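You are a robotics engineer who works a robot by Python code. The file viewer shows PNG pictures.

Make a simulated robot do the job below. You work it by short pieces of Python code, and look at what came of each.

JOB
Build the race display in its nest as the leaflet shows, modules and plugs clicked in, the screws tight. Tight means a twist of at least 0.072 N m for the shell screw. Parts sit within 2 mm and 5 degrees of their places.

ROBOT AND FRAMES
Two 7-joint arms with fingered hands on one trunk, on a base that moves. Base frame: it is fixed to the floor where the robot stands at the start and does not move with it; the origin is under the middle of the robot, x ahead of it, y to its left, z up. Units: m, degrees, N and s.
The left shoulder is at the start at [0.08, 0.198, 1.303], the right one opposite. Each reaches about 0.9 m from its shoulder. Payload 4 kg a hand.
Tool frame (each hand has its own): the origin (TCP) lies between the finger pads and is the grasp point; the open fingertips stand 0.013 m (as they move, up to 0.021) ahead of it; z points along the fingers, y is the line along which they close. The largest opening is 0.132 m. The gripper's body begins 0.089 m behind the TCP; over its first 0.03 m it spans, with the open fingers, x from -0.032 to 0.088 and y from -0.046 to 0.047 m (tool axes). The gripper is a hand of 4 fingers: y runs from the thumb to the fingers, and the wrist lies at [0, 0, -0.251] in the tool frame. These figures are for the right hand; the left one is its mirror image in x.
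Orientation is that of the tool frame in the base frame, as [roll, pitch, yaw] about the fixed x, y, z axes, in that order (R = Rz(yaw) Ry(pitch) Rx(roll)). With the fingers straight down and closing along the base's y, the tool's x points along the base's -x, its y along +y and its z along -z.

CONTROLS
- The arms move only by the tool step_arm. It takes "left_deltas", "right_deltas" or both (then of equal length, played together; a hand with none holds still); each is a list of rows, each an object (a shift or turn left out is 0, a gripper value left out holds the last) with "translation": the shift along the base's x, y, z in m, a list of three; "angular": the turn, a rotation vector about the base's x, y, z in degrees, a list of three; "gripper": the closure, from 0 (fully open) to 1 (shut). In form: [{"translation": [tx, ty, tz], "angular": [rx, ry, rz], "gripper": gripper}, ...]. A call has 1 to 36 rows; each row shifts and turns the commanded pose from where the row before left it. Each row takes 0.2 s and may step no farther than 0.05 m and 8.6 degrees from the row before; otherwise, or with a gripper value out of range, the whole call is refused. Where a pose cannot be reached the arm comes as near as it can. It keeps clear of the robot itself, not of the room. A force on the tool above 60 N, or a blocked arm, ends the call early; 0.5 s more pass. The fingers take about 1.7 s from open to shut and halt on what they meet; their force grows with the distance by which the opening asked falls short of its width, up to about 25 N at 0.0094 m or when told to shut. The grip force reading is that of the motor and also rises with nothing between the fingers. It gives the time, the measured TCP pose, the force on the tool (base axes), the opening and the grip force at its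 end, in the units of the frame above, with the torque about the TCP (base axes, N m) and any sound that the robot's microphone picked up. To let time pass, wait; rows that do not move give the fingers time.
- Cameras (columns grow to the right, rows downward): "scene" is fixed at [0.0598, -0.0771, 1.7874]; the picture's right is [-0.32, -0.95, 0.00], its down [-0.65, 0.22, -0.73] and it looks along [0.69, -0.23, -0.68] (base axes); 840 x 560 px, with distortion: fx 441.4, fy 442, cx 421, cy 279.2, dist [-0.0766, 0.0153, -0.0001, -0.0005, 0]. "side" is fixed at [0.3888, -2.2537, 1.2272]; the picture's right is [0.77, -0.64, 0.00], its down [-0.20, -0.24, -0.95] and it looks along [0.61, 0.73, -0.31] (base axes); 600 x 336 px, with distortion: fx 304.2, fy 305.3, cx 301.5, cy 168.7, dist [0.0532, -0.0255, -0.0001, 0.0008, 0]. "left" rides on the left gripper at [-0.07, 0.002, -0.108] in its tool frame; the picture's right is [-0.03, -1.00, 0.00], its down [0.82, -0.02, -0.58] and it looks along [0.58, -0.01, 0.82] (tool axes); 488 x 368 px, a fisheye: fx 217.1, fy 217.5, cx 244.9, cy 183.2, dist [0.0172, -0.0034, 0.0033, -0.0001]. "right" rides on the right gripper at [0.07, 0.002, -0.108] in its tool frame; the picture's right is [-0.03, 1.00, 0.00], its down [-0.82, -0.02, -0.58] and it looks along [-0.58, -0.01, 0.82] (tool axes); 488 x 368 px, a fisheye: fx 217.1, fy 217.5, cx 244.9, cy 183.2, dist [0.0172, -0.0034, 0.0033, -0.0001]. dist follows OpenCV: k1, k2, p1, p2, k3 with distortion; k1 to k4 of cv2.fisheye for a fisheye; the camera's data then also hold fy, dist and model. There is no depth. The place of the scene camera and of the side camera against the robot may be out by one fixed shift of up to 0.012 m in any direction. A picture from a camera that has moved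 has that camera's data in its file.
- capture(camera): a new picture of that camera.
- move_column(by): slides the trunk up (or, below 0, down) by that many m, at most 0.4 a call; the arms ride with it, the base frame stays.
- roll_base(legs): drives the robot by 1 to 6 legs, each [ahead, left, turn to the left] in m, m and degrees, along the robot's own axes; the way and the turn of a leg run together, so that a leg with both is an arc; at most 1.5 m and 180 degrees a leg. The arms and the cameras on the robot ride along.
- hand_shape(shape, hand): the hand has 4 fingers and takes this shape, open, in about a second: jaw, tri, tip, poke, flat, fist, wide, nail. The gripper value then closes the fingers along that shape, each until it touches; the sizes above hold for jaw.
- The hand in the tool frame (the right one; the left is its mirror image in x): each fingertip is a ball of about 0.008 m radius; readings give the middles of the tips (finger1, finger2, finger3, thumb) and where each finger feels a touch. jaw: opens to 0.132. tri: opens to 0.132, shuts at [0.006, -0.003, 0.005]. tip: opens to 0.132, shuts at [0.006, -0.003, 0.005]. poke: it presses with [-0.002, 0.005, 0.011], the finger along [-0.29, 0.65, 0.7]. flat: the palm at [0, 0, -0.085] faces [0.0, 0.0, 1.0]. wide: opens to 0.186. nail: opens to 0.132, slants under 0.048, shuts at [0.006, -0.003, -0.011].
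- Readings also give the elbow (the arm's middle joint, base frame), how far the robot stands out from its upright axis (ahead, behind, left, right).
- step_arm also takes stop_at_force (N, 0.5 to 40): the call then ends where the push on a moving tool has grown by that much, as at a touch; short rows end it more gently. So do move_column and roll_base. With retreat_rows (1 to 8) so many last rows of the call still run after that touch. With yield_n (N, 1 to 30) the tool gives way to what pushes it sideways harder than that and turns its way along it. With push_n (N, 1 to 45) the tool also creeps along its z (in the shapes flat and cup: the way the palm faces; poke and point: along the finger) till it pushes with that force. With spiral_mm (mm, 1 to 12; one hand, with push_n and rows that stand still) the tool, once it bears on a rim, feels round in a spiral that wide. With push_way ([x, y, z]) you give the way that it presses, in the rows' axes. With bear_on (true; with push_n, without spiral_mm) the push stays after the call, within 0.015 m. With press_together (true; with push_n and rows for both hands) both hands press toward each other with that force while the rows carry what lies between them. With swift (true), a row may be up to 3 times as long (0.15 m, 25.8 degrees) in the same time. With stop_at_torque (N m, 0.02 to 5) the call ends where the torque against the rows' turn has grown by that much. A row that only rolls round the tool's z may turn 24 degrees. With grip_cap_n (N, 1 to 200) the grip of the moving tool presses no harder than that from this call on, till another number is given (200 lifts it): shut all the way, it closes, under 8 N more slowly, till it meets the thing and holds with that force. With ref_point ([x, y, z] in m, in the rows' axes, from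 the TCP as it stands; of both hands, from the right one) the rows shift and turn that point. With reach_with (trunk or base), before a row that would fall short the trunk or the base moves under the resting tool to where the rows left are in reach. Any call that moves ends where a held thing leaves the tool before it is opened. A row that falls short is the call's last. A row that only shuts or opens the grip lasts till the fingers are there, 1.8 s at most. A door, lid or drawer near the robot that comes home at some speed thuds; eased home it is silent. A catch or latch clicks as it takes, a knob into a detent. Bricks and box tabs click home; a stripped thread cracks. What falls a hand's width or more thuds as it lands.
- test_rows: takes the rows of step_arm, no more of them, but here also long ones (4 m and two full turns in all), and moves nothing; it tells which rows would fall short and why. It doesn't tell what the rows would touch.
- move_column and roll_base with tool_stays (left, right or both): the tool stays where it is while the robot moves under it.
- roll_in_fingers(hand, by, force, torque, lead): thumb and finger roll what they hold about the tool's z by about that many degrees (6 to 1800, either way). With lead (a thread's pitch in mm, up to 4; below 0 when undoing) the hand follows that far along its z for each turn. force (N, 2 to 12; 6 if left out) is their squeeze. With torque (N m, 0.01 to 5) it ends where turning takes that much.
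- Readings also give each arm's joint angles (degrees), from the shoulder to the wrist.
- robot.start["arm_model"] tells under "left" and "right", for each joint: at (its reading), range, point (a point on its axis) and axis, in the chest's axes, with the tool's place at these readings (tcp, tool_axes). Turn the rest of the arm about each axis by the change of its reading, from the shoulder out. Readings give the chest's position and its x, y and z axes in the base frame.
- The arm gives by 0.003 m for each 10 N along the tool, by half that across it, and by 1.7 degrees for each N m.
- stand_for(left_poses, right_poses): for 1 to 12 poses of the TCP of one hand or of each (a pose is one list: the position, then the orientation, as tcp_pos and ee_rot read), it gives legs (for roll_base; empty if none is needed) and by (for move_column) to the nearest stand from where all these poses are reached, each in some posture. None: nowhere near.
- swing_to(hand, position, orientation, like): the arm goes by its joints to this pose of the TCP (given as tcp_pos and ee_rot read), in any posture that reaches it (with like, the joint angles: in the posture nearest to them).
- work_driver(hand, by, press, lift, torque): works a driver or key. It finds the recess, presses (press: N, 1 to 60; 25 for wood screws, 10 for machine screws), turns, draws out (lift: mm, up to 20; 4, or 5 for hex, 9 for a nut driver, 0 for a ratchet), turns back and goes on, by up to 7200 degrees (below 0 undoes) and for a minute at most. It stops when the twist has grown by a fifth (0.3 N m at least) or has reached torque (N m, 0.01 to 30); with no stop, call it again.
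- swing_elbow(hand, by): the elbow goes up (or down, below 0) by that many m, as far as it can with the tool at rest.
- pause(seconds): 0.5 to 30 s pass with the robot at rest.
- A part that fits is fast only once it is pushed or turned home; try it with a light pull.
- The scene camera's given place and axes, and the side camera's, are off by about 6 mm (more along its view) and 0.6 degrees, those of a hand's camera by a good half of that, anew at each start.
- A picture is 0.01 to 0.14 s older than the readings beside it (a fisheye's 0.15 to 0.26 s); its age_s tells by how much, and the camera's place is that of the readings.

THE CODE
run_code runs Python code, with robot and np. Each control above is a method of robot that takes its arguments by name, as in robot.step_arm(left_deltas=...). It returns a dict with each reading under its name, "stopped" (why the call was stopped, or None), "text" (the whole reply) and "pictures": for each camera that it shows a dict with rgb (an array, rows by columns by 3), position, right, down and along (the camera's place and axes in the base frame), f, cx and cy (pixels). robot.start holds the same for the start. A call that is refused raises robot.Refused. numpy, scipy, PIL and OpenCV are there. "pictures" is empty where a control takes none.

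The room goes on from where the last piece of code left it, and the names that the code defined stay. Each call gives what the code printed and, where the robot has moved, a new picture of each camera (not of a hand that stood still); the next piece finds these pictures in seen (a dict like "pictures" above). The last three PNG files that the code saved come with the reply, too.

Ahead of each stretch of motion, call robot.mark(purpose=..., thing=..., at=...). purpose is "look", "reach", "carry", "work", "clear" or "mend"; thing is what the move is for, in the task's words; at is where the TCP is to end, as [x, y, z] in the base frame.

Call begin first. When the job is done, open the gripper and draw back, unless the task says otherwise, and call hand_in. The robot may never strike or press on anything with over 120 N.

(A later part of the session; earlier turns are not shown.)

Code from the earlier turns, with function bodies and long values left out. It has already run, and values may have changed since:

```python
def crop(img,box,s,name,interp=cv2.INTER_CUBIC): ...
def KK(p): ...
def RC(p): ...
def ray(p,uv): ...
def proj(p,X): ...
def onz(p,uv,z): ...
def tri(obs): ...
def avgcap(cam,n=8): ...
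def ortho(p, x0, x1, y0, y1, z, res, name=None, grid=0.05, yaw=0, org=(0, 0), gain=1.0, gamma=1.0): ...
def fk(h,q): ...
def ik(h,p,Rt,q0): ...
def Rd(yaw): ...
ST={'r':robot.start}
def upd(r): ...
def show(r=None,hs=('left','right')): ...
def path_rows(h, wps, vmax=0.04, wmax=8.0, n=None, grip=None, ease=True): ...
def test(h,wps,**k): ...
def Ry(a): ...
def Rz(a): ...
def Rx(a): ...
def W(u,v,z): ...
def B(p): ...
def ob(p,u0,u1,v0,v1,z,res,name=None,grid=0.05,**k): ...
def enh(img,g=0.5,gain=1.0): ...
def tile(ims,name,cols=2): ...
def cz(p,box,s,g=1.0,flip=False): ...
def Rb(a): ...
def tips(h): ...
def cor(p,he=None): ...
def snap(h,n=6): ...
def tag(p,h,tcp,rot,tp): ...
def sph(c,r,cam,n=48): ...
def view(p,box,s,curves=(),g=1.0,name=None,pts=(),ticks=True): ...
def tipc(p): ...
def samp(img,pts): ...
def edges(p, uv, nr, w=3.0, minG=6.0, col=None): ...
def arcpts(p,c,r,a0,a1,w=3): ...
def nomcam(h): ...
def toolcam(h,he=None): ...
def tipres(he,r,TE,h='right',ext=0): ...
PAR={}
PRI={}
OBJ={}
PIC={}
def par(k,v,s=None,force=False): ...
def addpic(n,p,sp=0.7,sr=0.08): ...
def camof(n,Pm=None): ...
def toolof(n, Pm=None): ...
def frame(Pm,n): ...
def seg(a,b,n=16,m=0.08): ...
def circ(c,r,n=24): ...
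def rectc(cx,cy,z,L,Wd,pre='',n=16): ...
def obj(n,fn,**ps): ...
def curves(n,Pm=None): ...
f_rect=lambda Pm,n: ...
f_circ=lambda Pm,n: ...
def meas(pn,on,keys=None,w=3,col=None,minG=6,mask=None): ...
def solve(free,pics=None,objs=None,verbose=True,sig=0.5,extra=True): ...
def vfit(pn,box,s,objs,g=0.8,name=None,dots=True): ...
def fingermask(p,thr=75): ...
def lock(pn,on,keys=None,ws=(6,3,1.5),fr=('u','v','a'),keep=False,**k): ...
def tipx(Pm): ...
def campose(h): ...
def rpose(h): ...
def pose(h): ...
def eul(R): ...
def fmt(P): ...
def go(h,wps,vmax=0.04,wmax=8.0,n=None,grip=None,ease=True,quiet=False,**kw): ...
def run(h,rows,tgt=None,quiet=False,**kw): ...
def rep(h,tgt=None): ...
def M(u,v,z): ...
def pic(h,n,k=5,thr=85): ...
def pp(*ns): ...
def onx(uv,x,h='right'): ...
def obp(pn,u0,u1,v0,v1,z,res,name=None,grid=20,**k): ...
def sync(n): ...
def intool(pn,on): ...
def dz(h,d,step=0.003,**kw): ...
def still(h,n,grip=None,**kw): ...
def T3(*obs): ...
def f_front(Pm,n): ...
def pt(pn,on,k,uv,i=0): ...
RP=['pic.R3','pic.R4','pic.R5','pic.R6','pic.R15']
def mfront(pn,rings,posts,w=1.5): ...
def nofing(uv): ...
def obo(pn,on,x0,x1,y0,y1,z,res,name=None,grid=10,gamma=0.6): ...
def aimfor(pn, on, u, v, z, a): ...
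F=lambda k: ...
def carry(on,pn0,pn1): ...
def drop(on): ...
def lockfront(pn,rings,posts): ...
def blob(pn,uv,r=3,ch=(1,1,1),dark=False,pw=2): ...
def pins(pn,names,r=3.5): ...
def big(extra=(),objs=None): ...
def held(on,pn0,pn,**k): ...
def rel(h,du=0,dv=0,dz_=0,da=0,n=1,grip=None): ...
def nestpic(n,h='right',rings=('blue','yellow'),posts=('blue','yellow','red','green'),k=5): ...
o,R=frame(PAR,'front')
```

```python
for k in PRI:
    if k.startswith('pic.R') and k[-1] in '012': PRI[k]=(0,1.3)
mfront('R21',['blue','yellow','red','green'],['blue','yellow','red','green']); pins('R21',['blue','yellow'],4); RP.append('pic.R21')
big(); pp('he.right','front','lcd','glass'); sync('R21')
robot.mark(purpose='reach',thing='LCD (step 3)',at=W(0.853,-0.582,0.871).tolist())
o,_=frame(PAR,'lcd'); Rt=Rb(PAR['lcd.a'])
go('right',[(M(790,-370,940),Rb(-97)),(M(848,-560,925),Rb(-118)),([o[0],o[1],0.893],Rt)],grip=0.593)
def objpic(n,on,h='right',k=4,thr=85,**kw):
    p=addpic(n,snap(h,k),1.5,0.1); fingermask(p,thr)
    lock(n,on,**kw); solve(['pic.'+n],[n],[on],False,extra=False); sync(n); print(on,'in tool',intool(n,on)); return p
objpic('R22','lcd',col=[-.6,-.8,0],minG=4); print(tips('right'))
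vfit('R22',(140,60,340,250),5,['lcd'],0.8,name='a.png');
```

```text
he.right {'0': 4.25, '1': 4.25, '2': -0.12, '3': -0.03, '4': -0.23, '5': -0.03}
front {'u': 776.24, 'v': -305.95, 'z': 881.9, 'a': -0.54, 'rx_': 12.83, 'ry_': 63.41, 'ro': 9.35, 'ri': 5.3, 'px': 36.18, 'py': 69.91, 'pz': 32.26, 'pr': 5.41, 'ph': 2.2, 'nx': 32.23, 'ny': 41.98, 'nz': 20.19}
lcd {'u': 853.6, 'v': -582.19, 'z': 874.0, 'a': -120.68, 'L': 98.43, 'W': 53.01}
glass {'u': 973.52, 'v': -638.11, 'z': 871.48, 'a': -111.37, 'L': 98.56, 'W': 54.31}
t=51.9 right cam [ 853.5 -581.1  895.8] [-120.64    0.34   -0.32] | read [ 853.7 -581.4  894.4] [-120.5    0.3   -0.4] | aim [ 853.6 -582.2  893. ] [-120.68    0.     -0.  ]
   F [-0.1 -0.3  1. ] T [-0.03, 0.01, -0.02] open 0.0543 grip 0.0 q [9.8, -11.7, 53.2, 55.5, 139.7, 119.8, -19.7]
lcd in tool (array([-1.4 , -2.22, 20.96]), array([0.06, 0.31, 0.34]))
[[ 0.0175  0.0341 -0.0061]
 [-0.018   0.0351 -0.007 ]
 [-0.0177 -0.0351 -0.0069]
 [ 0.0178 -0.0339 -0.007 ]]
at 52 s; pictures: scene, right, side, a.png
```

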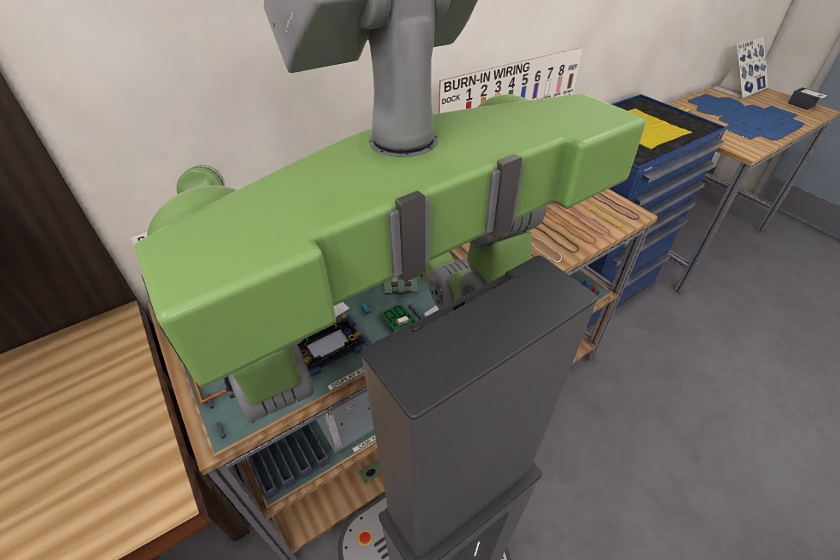

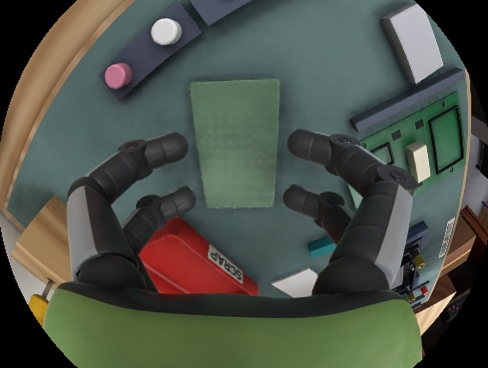

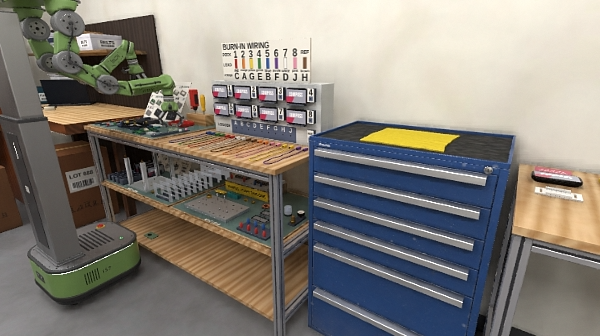

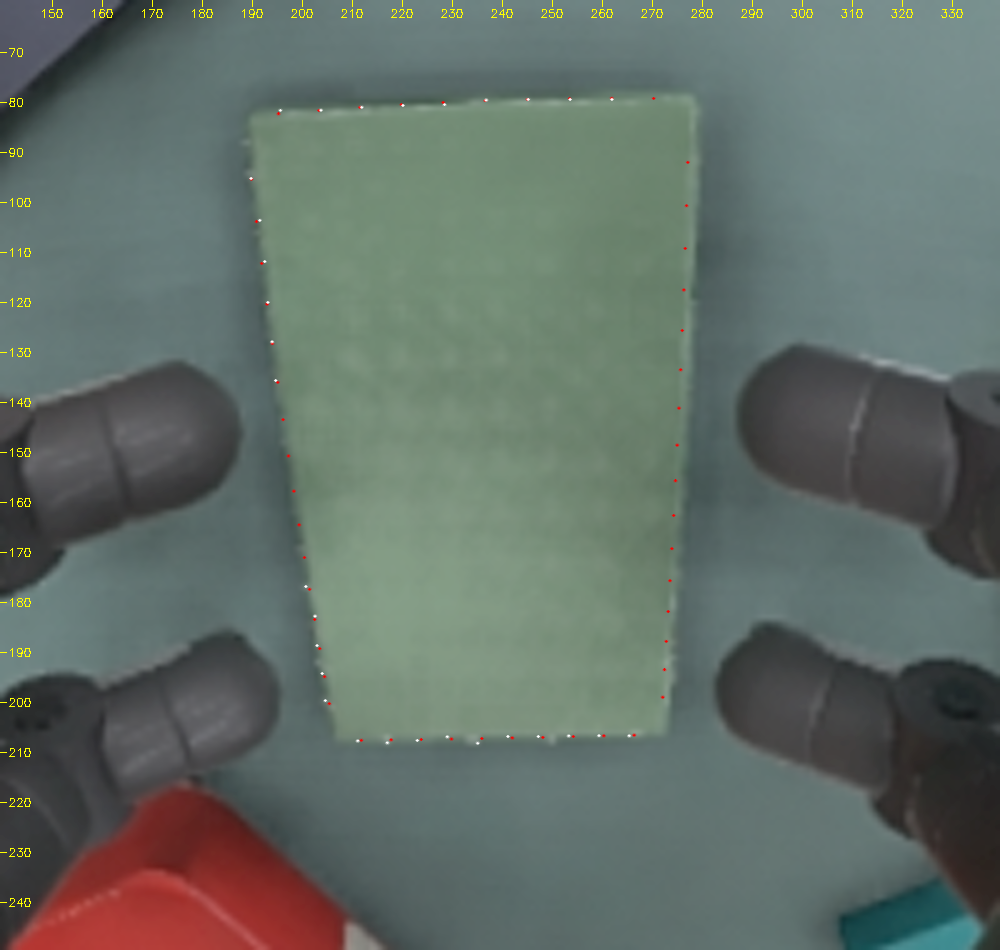

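```python
PIC['R22'].pop('fm')
lock('R22','lcd',fr=('u','v','a','W','L'),ws=(3,2),col=[-.6,-.7,.4],minG=2.5); RP.append('pic.R22'); big(); pp('lcd','pic.R22'); sync('R22'); print(intool('R22','lcd'))
o,_=frame(PAR,'lcd'); Rt=Rb(PAR['lcd.a'])
go('right',[([o[0],o[1],0.8785],Rt)],vmax=0.01,quiet=True)
run('right',rel('right',dz_=-8,n=4),stop_at_force=3)
objpic('R23','lcd',col=[-.6,-.7,.4],minG=2.5,thr=0,mask=nofing); print(tips('right'))
vfit('R23',(140,60,340,250),5,['lcd'],0.8,name='a.png');
```

```text
lcd {'u': 853.73, 'v': -582.16, 'z': 874.85, 'a': -120.73, 'L': 97.68, 'W': 53.42}
pic.R22 {'0': -1.0, '1': -1.48, '2': -1.49, '3': -0.01, '4': 0.01, '5': 0.01}
(array([-0.77, -1.49, 19.45]), array([0.1 , 0.33, 0.33]))
t=54.2 right cam [ 854.2 -582.3  871.8] [-120.7    -0.28    0.19] | read [ 854.7 -579.7  871.4] [-120.9   -0.2    0.2]
   F [ 0.2 -0.4  0.4] T [0.03, -0.04, 0.01] open 0.0543 grip 0.0 q [9.2, -9.7, 48.9, 54.5, 141.8, 114.7, -16.3]
   > right_touch: [-, -, [-0.0197, -0.0332, 0.0011], -]
lcd in tool (array([ 1.61, -0.05, -3.68]), array([ 0.04, -0.26, -0.19]))
[[ 0.0175  0.0341 -0.0061]
 [-0.018   0.0351 -0.007 ]
 [-0.0177 -0.0351 -0.0069]
 [ 0.0178 -0.0339 -0.007 ]]
at 54 s; pictures: scene, right, side, a.png
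```

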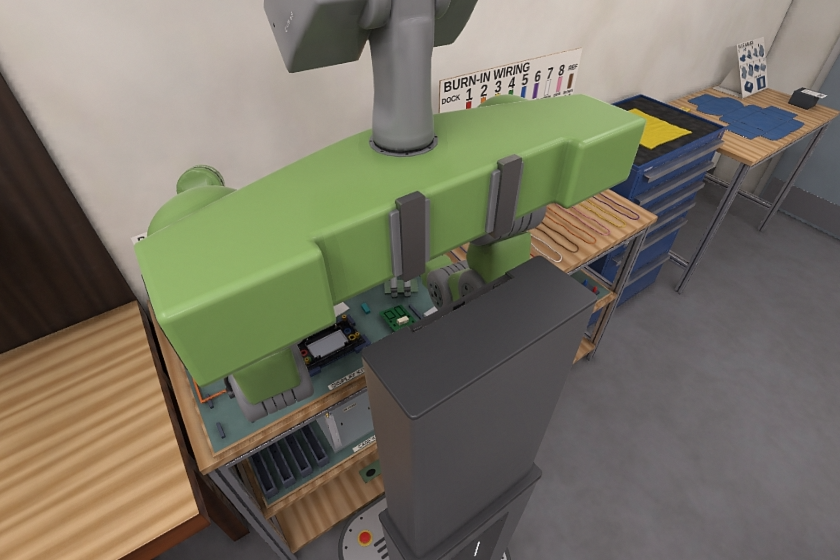

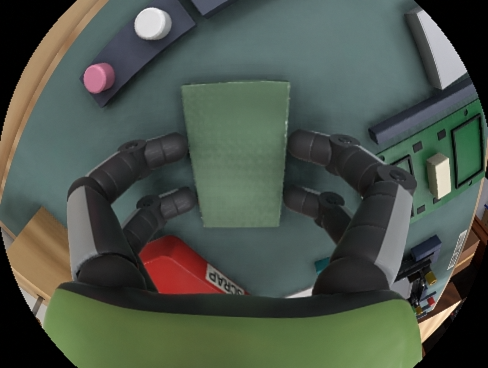

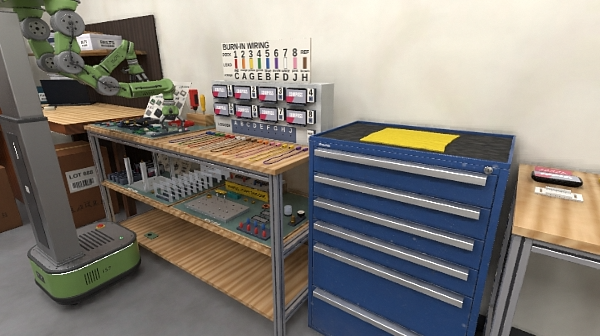

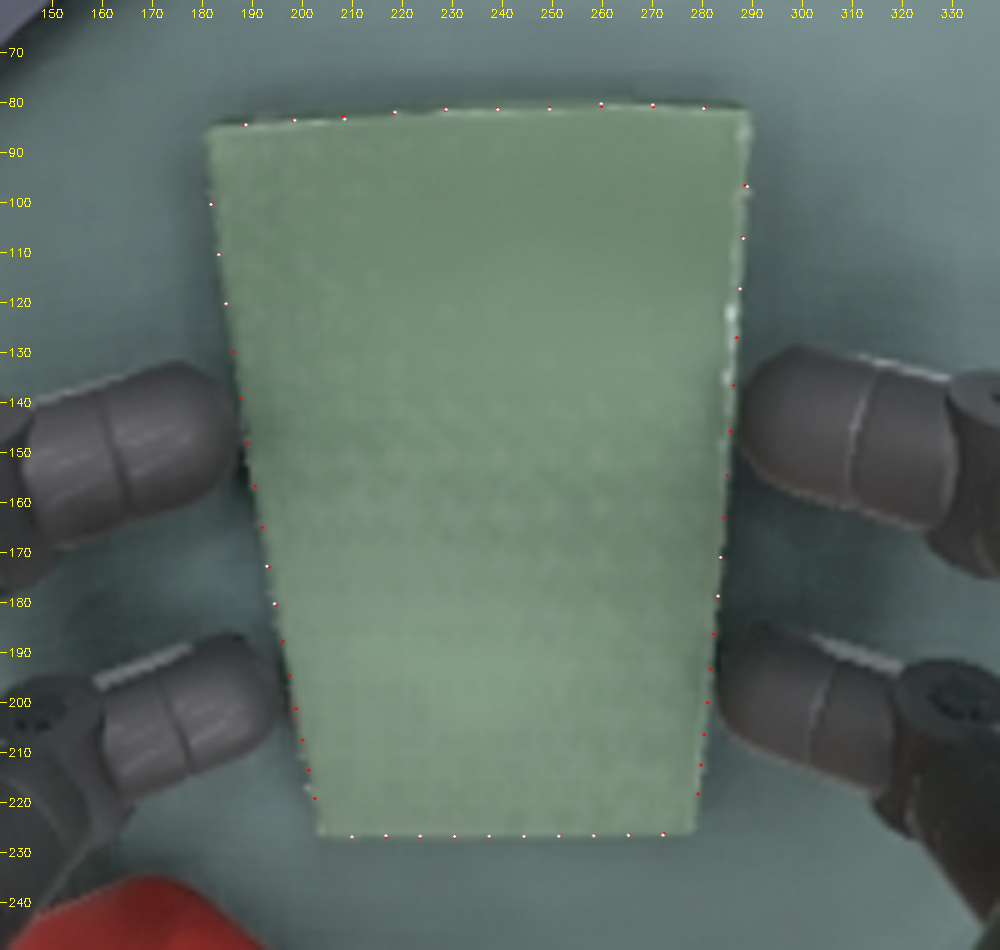

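```python
still('right',3,push_n=4,quiet=True)
still('right',3,grip=1.0,push_n=3,grip_cap_n=6)
print(tips('right'))
r=ST['r']
if r['right_grip_force']>3.5:
    robot.mark(purpose='carry',thing='LCD (step 3)',at=W(0.776,-0.305,0.888).tolist())
    run('right',rel('right',dz_=4)+rel('right',dz_=16,n=2))
    p=pic('right','R24',3)
```

```text
t=56.0 right cam [ 854.9 -580.8  871.7] [-120.79   -0.36    0.13] | read [ 854.8 -581.1  871.1] [-120.7   -0.2    0.1]
   F [-0.5  0.2  3.9] T [0.0, -0.04, -0.01] open 0.0503 grip 4.6 q [9.2, -9.5, 48.7, 54.4, 141.9, 114.4, -16.2]
   > left_mean force: [-0.29, 0.14, -0.12]
   > right_mean force: [-0.22, -0.04, 2.6]
   > right_touch: [[0.0176, 0.026, -0.0046], [-0.0182, 0.0265, -0.0036], [-0.0175, -0.0271, -0.0026], [0.0182, -0.0269, -0.0041]]
[[ 0.0181  0.0305 -0.0088]
 [-0.018   0.031  -0.0087]
 [-0.0182 -0.0312 -0.01  ]
 [ 0.0184 -0.0322 -0.0093]]
t=57.0 right cam [ 855.3 -581.8  889.5] [-120.73   -0.24    0.11] | read [ 854.5 -580.5  888.4] [-120.5   -0.1    0.1]
   F [ 0.5  0.4 -0.5] T [0.01, -0.02, 0.04] open 0.0486 grip 6.1 q [9.3, -10.7, 51.5, 55.2, 140.0, 118.1, -18.3]
   > right_touch: [[0.0181, 0.0267, -0.0022], [-0.0185, 0.027, -0.0021], [-0.018, -0.0278, -0.0015], [0.0187, -0.0269, -0.002]]
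at 57 s; pictures: scene, right, side
```

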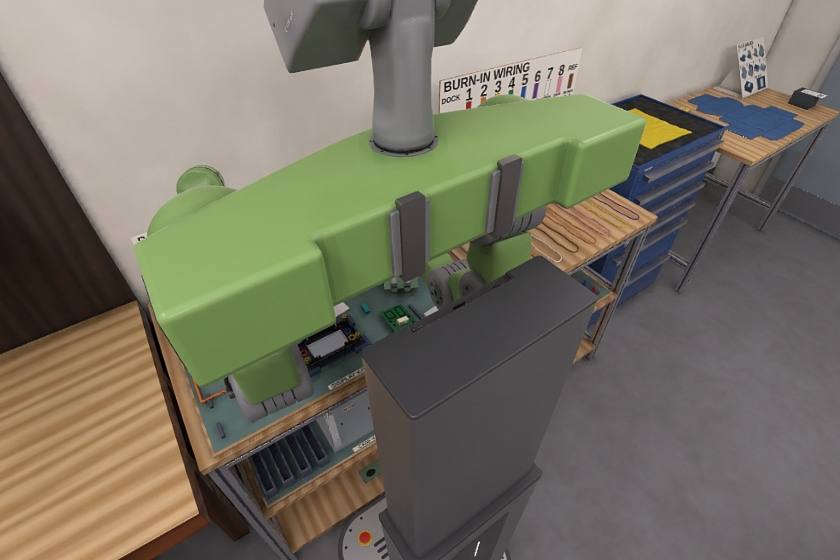

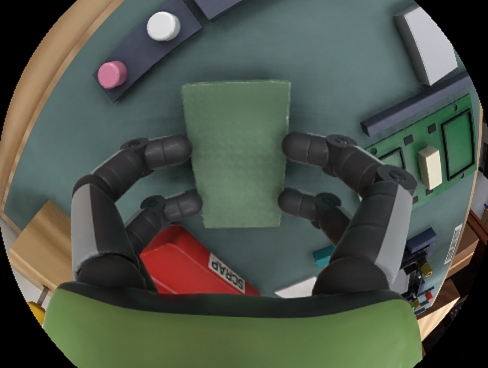

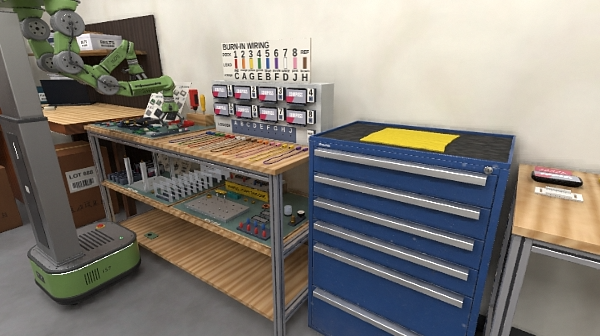

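```python
PIC['R24'].pop('fm')
t,R=toolof('R24'); c0=B(t+R@np.array([1.6,0,-3.7])*1e-3)*1000
obj('hl',f_rect,u=c0[0],v=c0[1],z=c0[2],a=eul(R)[0],rx=(0,1.5),ry=(0,1.5),L=(PAR['lcd.L'],0.01),W=(PAR['lcd.W'],0.01))
LC=dict(col=[-.6,-.7,.2],minG=2.5,mask=nofing)
held('hl','R24','R24',**LC); sync('R24')
tp,Rt=aimfor('R24','hl',F('u'),F('v'),F('z')+25,F('a')-90)
go('right',[(M(850,-570,925),None),(M(785,-380,940),Rb(-94)),(tp+[0,0,0.030],Rt),(tp,Rt)],vmax=0.03)
nestpic('R25'); held('hl','R24','R25',**LC)
vfit('R25',(140,40,340,280),5,['hl','front'],0.6,name='a.png',dots=False);
```

```text
hl in nest frame [  79.88 -277.23   12.23] a -120.31 tilt -0.0 0.1 in tool [ 2.47  0.27 -4.54]
t=60.0 right cam [ 777.6 -300.7  903.5] [-90.37  -0.17  -0.13] | read [ 777.1 -298.5  902.6] [-90.2   0.   -0.2] | aim [ 776.7 -303.3  902.3] [-90.42   0.     0.  ]
   F [-0.2 -0.8 -1.8] T [0.02, -0.03, -0.02] open 0.0486 grip 5.9 q [-32.8, -15.0, 52.7, 62.0, 136.7, 124.0, -10.0]
   > right_touch: [[0.0177, 0.0263, -0.0022], [-0.0192, 0.0272, -0.0017], [-0.0184, -0.027, -0.0018], [0.0193, -0.0276, -0.0022]]
hl in nest frame [ 0.35  3.17 28.68] a -89.83 tilt -0.1 -0.7 in tool [ 1.77  0.36 -4.7 ]
at 60 s; pictures: scene, right, side, a.png
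```

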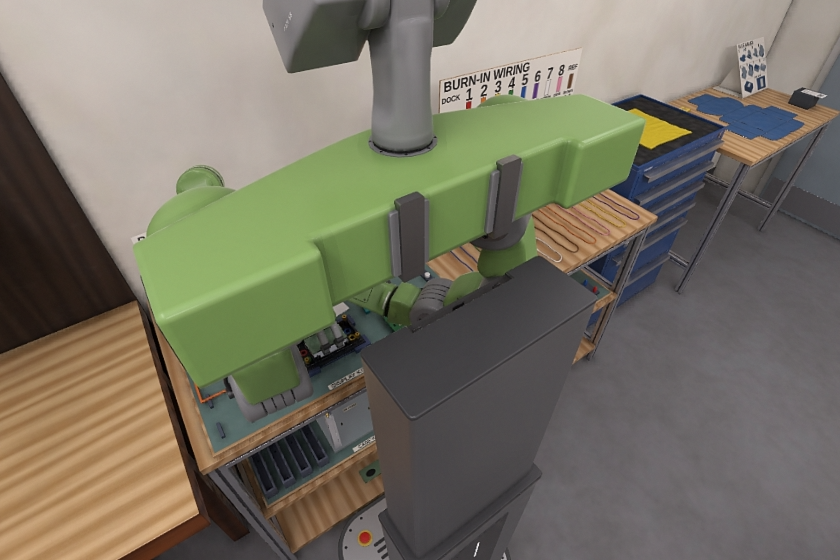

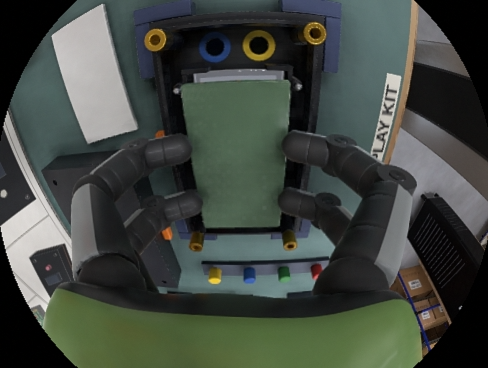

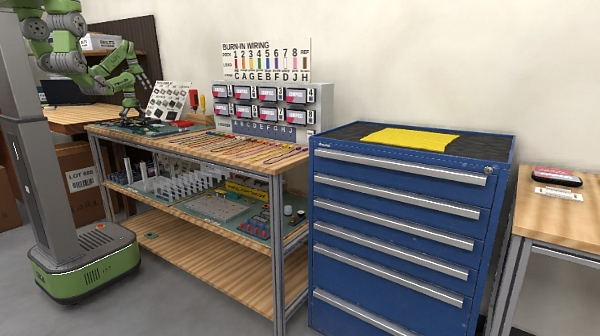

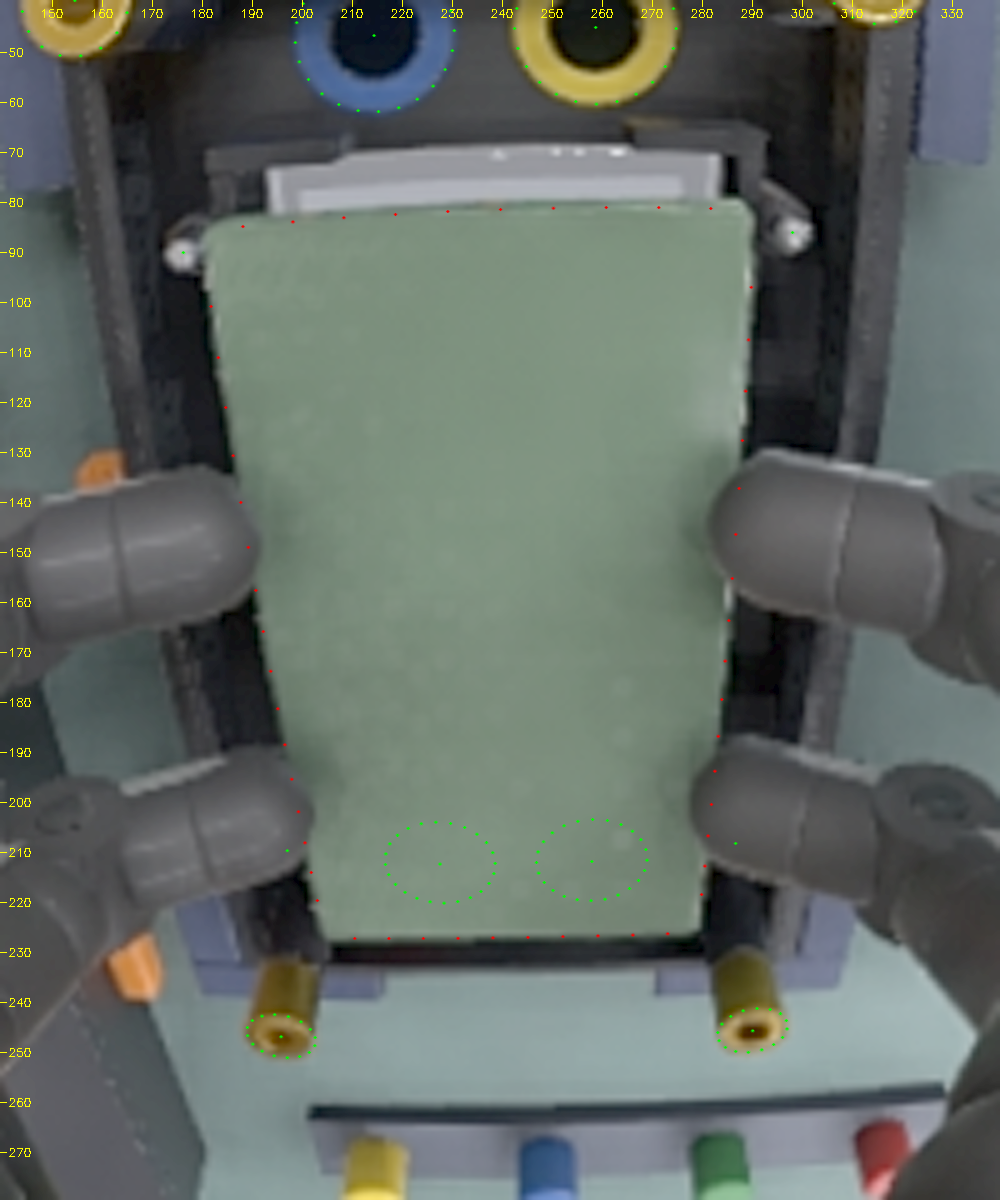

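```python
def f_box(Pm,n):
    C=rectc(0,0,0,Pm[n+'.L'],Pm[n+'.W']); C['+x']=C['+x']-[0,0,Pm[n+'.t']]; return C
OBJ['hl']=f_box; par('hl.t',5,None,True); PRI['hl.rx']=(0,0.5); PRI['hl.ry']=(0,0.5)
LC=dict(col=[-.6,-.7,-.4],minG=2.5,mask=nofing)
held('hl','R25','R25',**LC)
go('right',[aimfor('R25','hl',F('u'),F('v'),F('z')+20.5,F('a')-90)],vmax=0.004)
nestpic('R26'); held('hl','R25','R26',**LC)
tile([vfit('R26',(160,60,310,110),9,['hl'],0.55,dots=False),vfit('R26',(160,205,310,275),9,['hl'],0.55,dots=False)],'a.png',1)
```

```text
hl in nest frame [ 0.29  4.1  27.69] a -89.95 tilt 0.0 -0.5 in tool [ 0.83  0.42 -3.72]
t=60.9 right cam [ 776.7 -305.5  894.7] [-90.28   0.38  -0.07] | read [ 776.3 -305.1  894.2] [-90.3   0.3   0. ] | aim [ 776.9 -305.   898.6] [-90.43   0.    -0.  ]
   F [0.7 0.1 0. ] T [-0.01, 0.02, -0.02] open 0.0486 grip 6.1 q [-32.0, -15.8, 51.5, 63.0, 138.3, 121.9, -9.5]
   > right_touch: [[0.0178, 0.027, -0.0032], [-0.019, 0.0272, -0.0018], [-0.0173, -0.0267, -0.0028], [0.0194, -0.0275, -0.0019]]
hl in nest frame [ 0.04 -0.26 20.81] a -89.76 tilt -0.0 -0.4 in tool [ 0.9   0.36 -4.23]
at 61 s; pictures: scene, right, side, a.png
```

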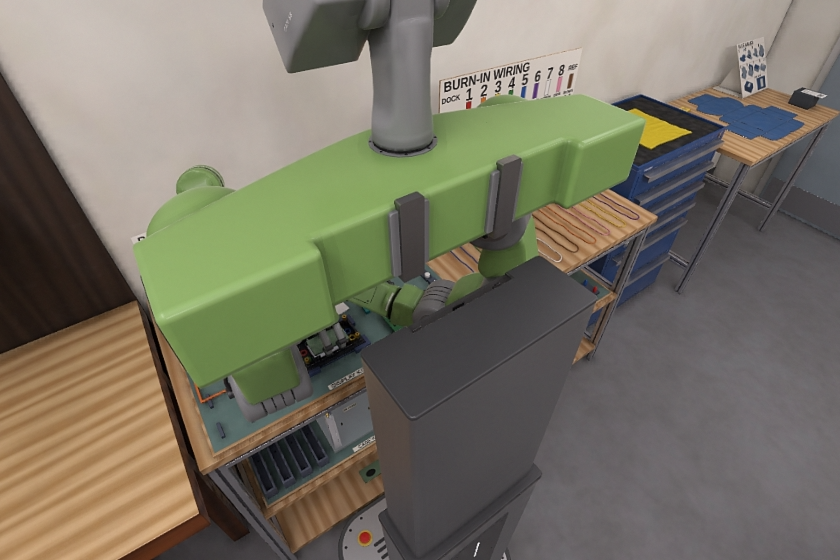

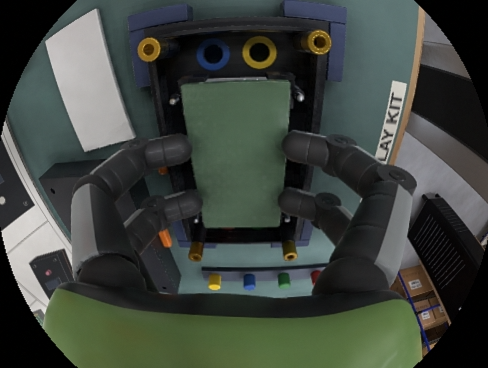

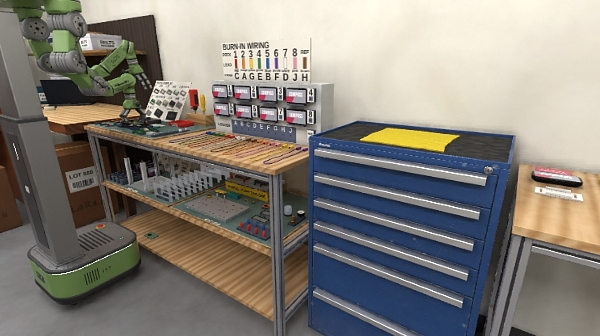

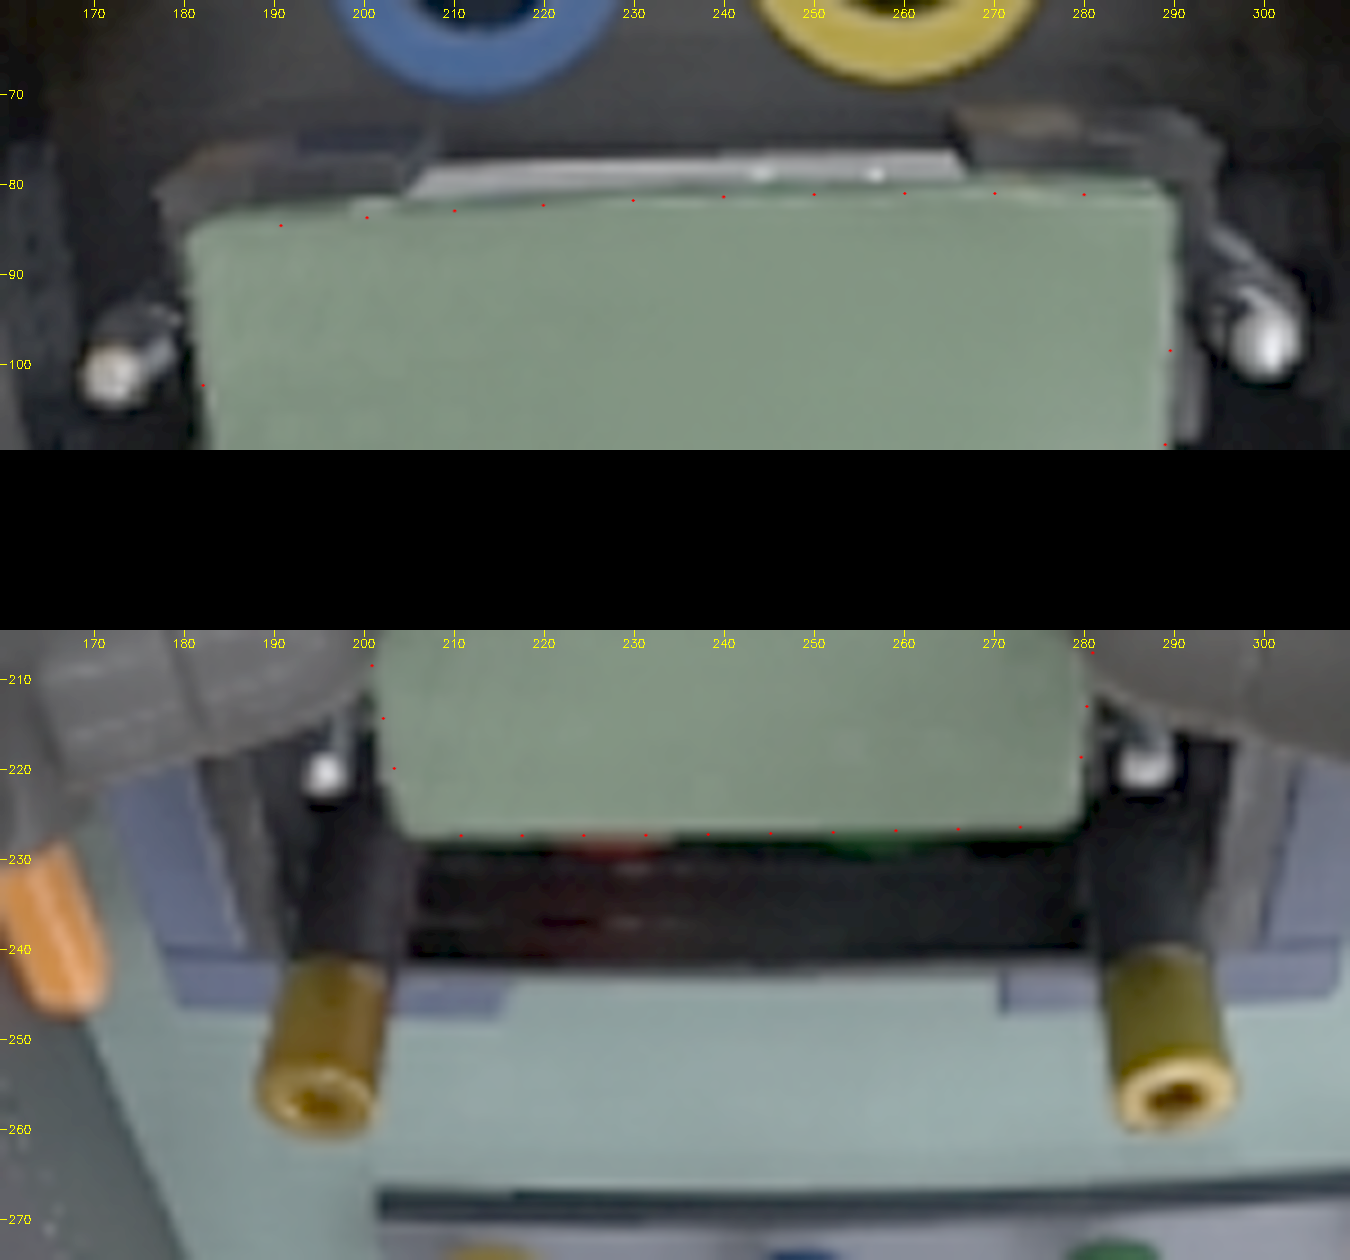

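```python
def nrel(n):
    o,R=frame(PAR,'front'); t,Rt=toolof(n); return np.round((t-o)@R*1000,2),np.round(eul(Rt)-[F('a'),0,0],2)
print(nrel('R26'))
run('right',rel('right',0,0.8,-1,-0.2)+rel('right',dz_=-12.5,n=7),stop_at_force=2.5)
nestpic('R27'); print(nrel('R27')); held('hl','R26','R27',**LC)
vfit('R27',(130,40,350,280),5,[],0.6,name='a.png',dots=False);
```

```text
(array([ 0.4 ,  0.66, 16.58]), array([-89.81,   0.35,  -0.07]))
t=62.2 right cam [ 775.2 -305.9  892.5] [-90.91   0.35  -0.19] | read [ 775.5 -304.6  891.2] [-90.8   0.5  -0.2]
   F [-0.1 -0.5 -0.6] T [-0.04, 0.0, 0.02] open 0.0448 grip 5.4 q [-32.1, -15.7, 51.0, 63.0, 138.6, 121.5, -8.6]
   > right_touch: [[0.0175, 0.0262, -0.0019], -, -, [0.0178, -0.0267, -0.0029]]
   > stopped in row 4 (right hand): the force on the tool changed by as much as was asked; the commanded pose now lies on the row's line, as far along as the tool got
(array([-0.16,  0.04, 11.31]), array([-90.37,   0.29,  -0.16]))
hl in nest frame [-0.25 -2.07 18.63] a -90.46 tilt 0.1 0.1 in tool [ 2.08  0.1  -7.33]
at 62 s; pictures: scene, right, side, a.png
```

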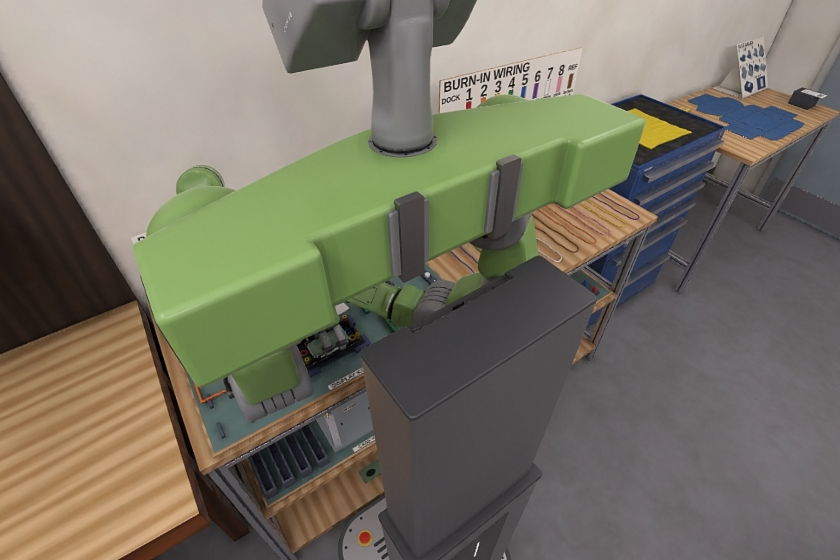

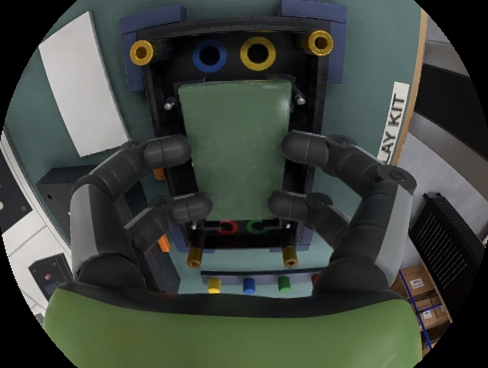

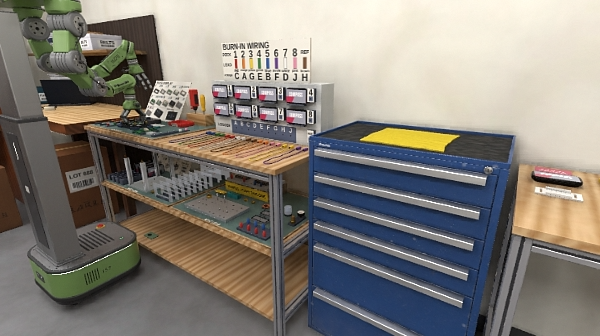

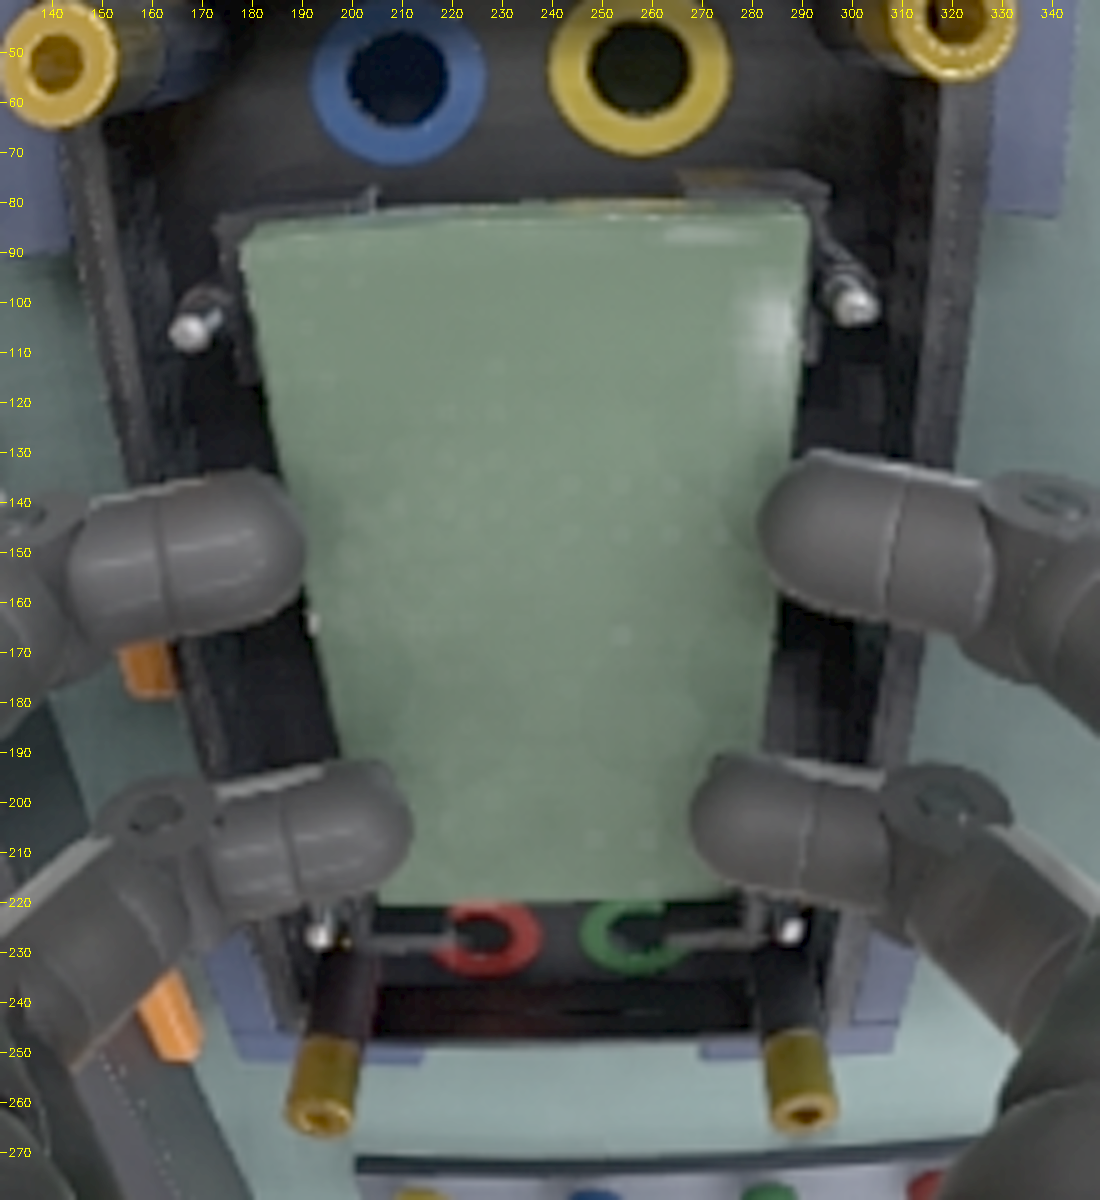

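```python
robot.mark(purpose='mend',thing='LCD (step 3)',at=W(0.776,-0.305,0.888).tolist())
run('right',rel('right',0.2,1.4,0,0.2,n=2),stop_at_force=3)
nestpic('R28'); print(nrel('R28'))
tile([vfit('R28',(160,60,310,110),9,[],0.55,dots=False),vfit('R28',(160,205,310,250),9,[],0.55,dots=False)],'a.png',1)
```

```text
t=63.0 right cam [ 775.4 -304.8  891.8] [-90.82   0.39  -0.02] | read [ 776.4 -303.5  891.6] [-90.8   0.5  -0.2]
   F [-0.5 -0.6  0. ] T [0.01, 0.02, -0.02] open 0.0448 grip 6.0 q [-32.2, -15.3, 50.9, 62.8, 138.6, 121.4, -8.6]
   > right_touch: [[0.0181, 0.0267, -0.0014], -, -, [0.018, -0.0277, -0.0028]]
(array([ 0.01,  0.93, 11.62]), array([-90.28,   0.37,  -0.01]))
at 63 s; pictures: scene, side, a.png
```

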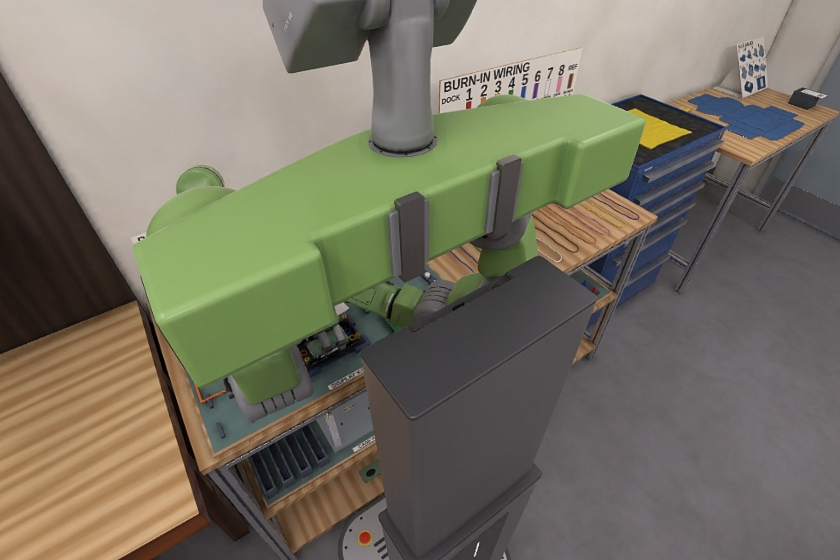

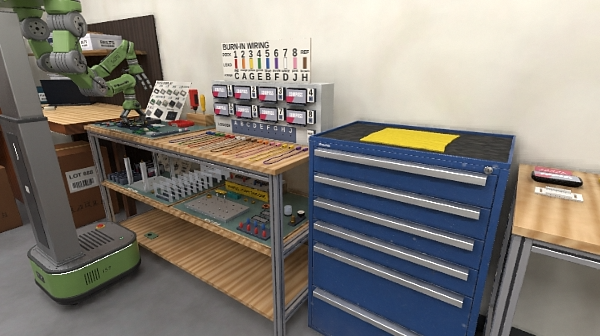

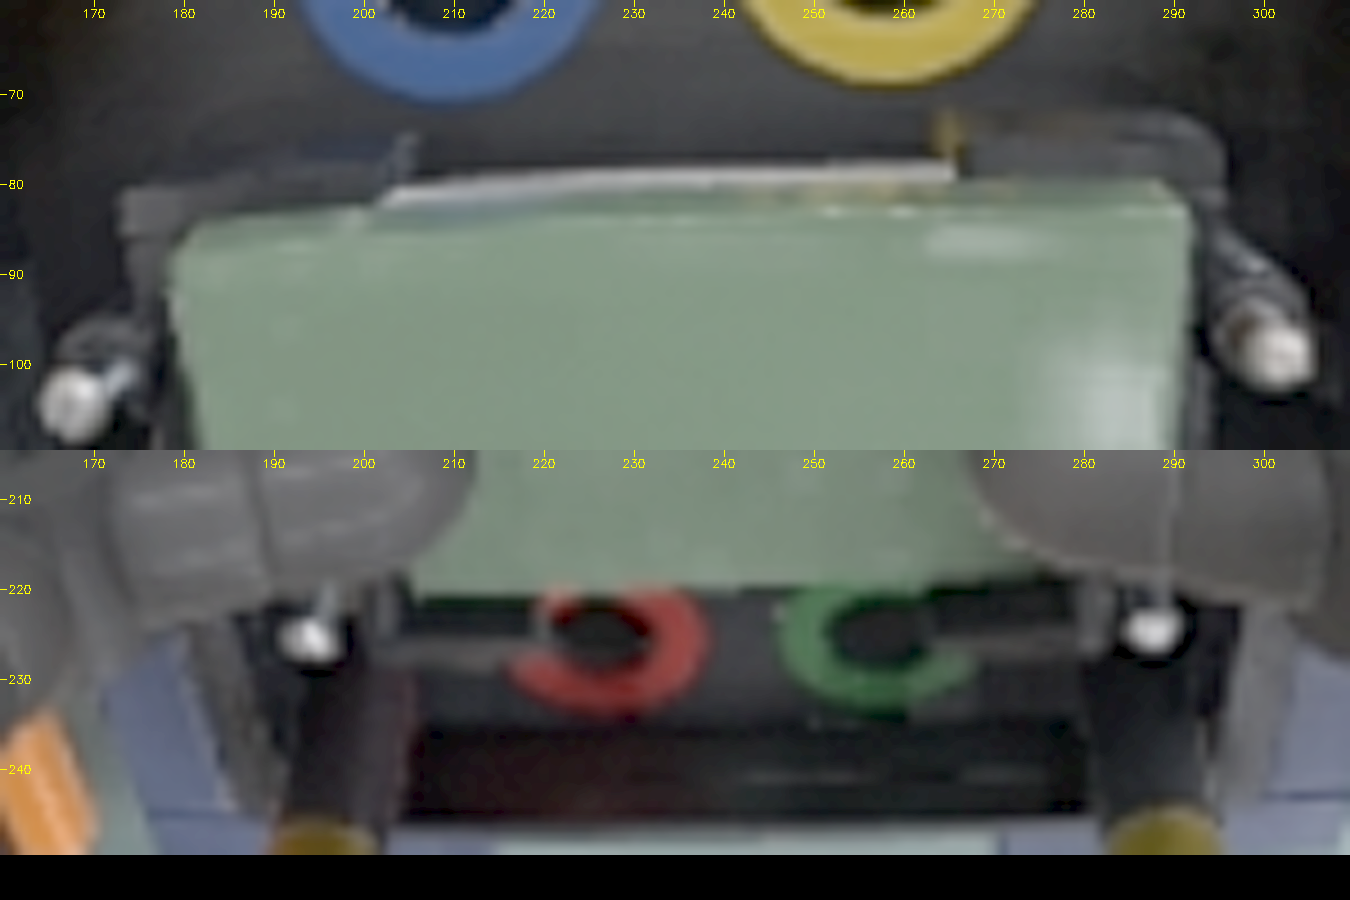

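```python
run('right',rel('right',0,1.0,0,0.1,n=2)+rel('right',0,0.5,-5.5,0,n=5),stop_at_force=2.5)
nestpic('R29'); print(nrel('R29'))
tile([vfit('R29',(160,60,310,110),9,[],0.55,dots=False),vfit('R29',(160,205,310,250),9,[],0.55,dots=False)],'a.png',1)
```

```text
t=64.7 right cam [ 776.2 -302.9  888. ] [-90.3    0.05   0.24] | read [ 776.8 -302.9  886. ] [-90.3   0.2   0.4]
   F [ 0.6 -0.2  0. ] T [0.04, 0.03, 0.01] open 0.0447 grip 6.6 q [-32.6, -15.0, 50.0, 62.6, 138.9, 120.1, -7.9]
   > right_touch: [[0.0185, 0.027, -0.0023], -, -, [0.0185, -0.0275, -0.003]]
(array([0.13, 1.69, 7.39]), array([-89.77,   0.05,   0.26]))
at 65 s; pictures: scene, right, side, a.png
```

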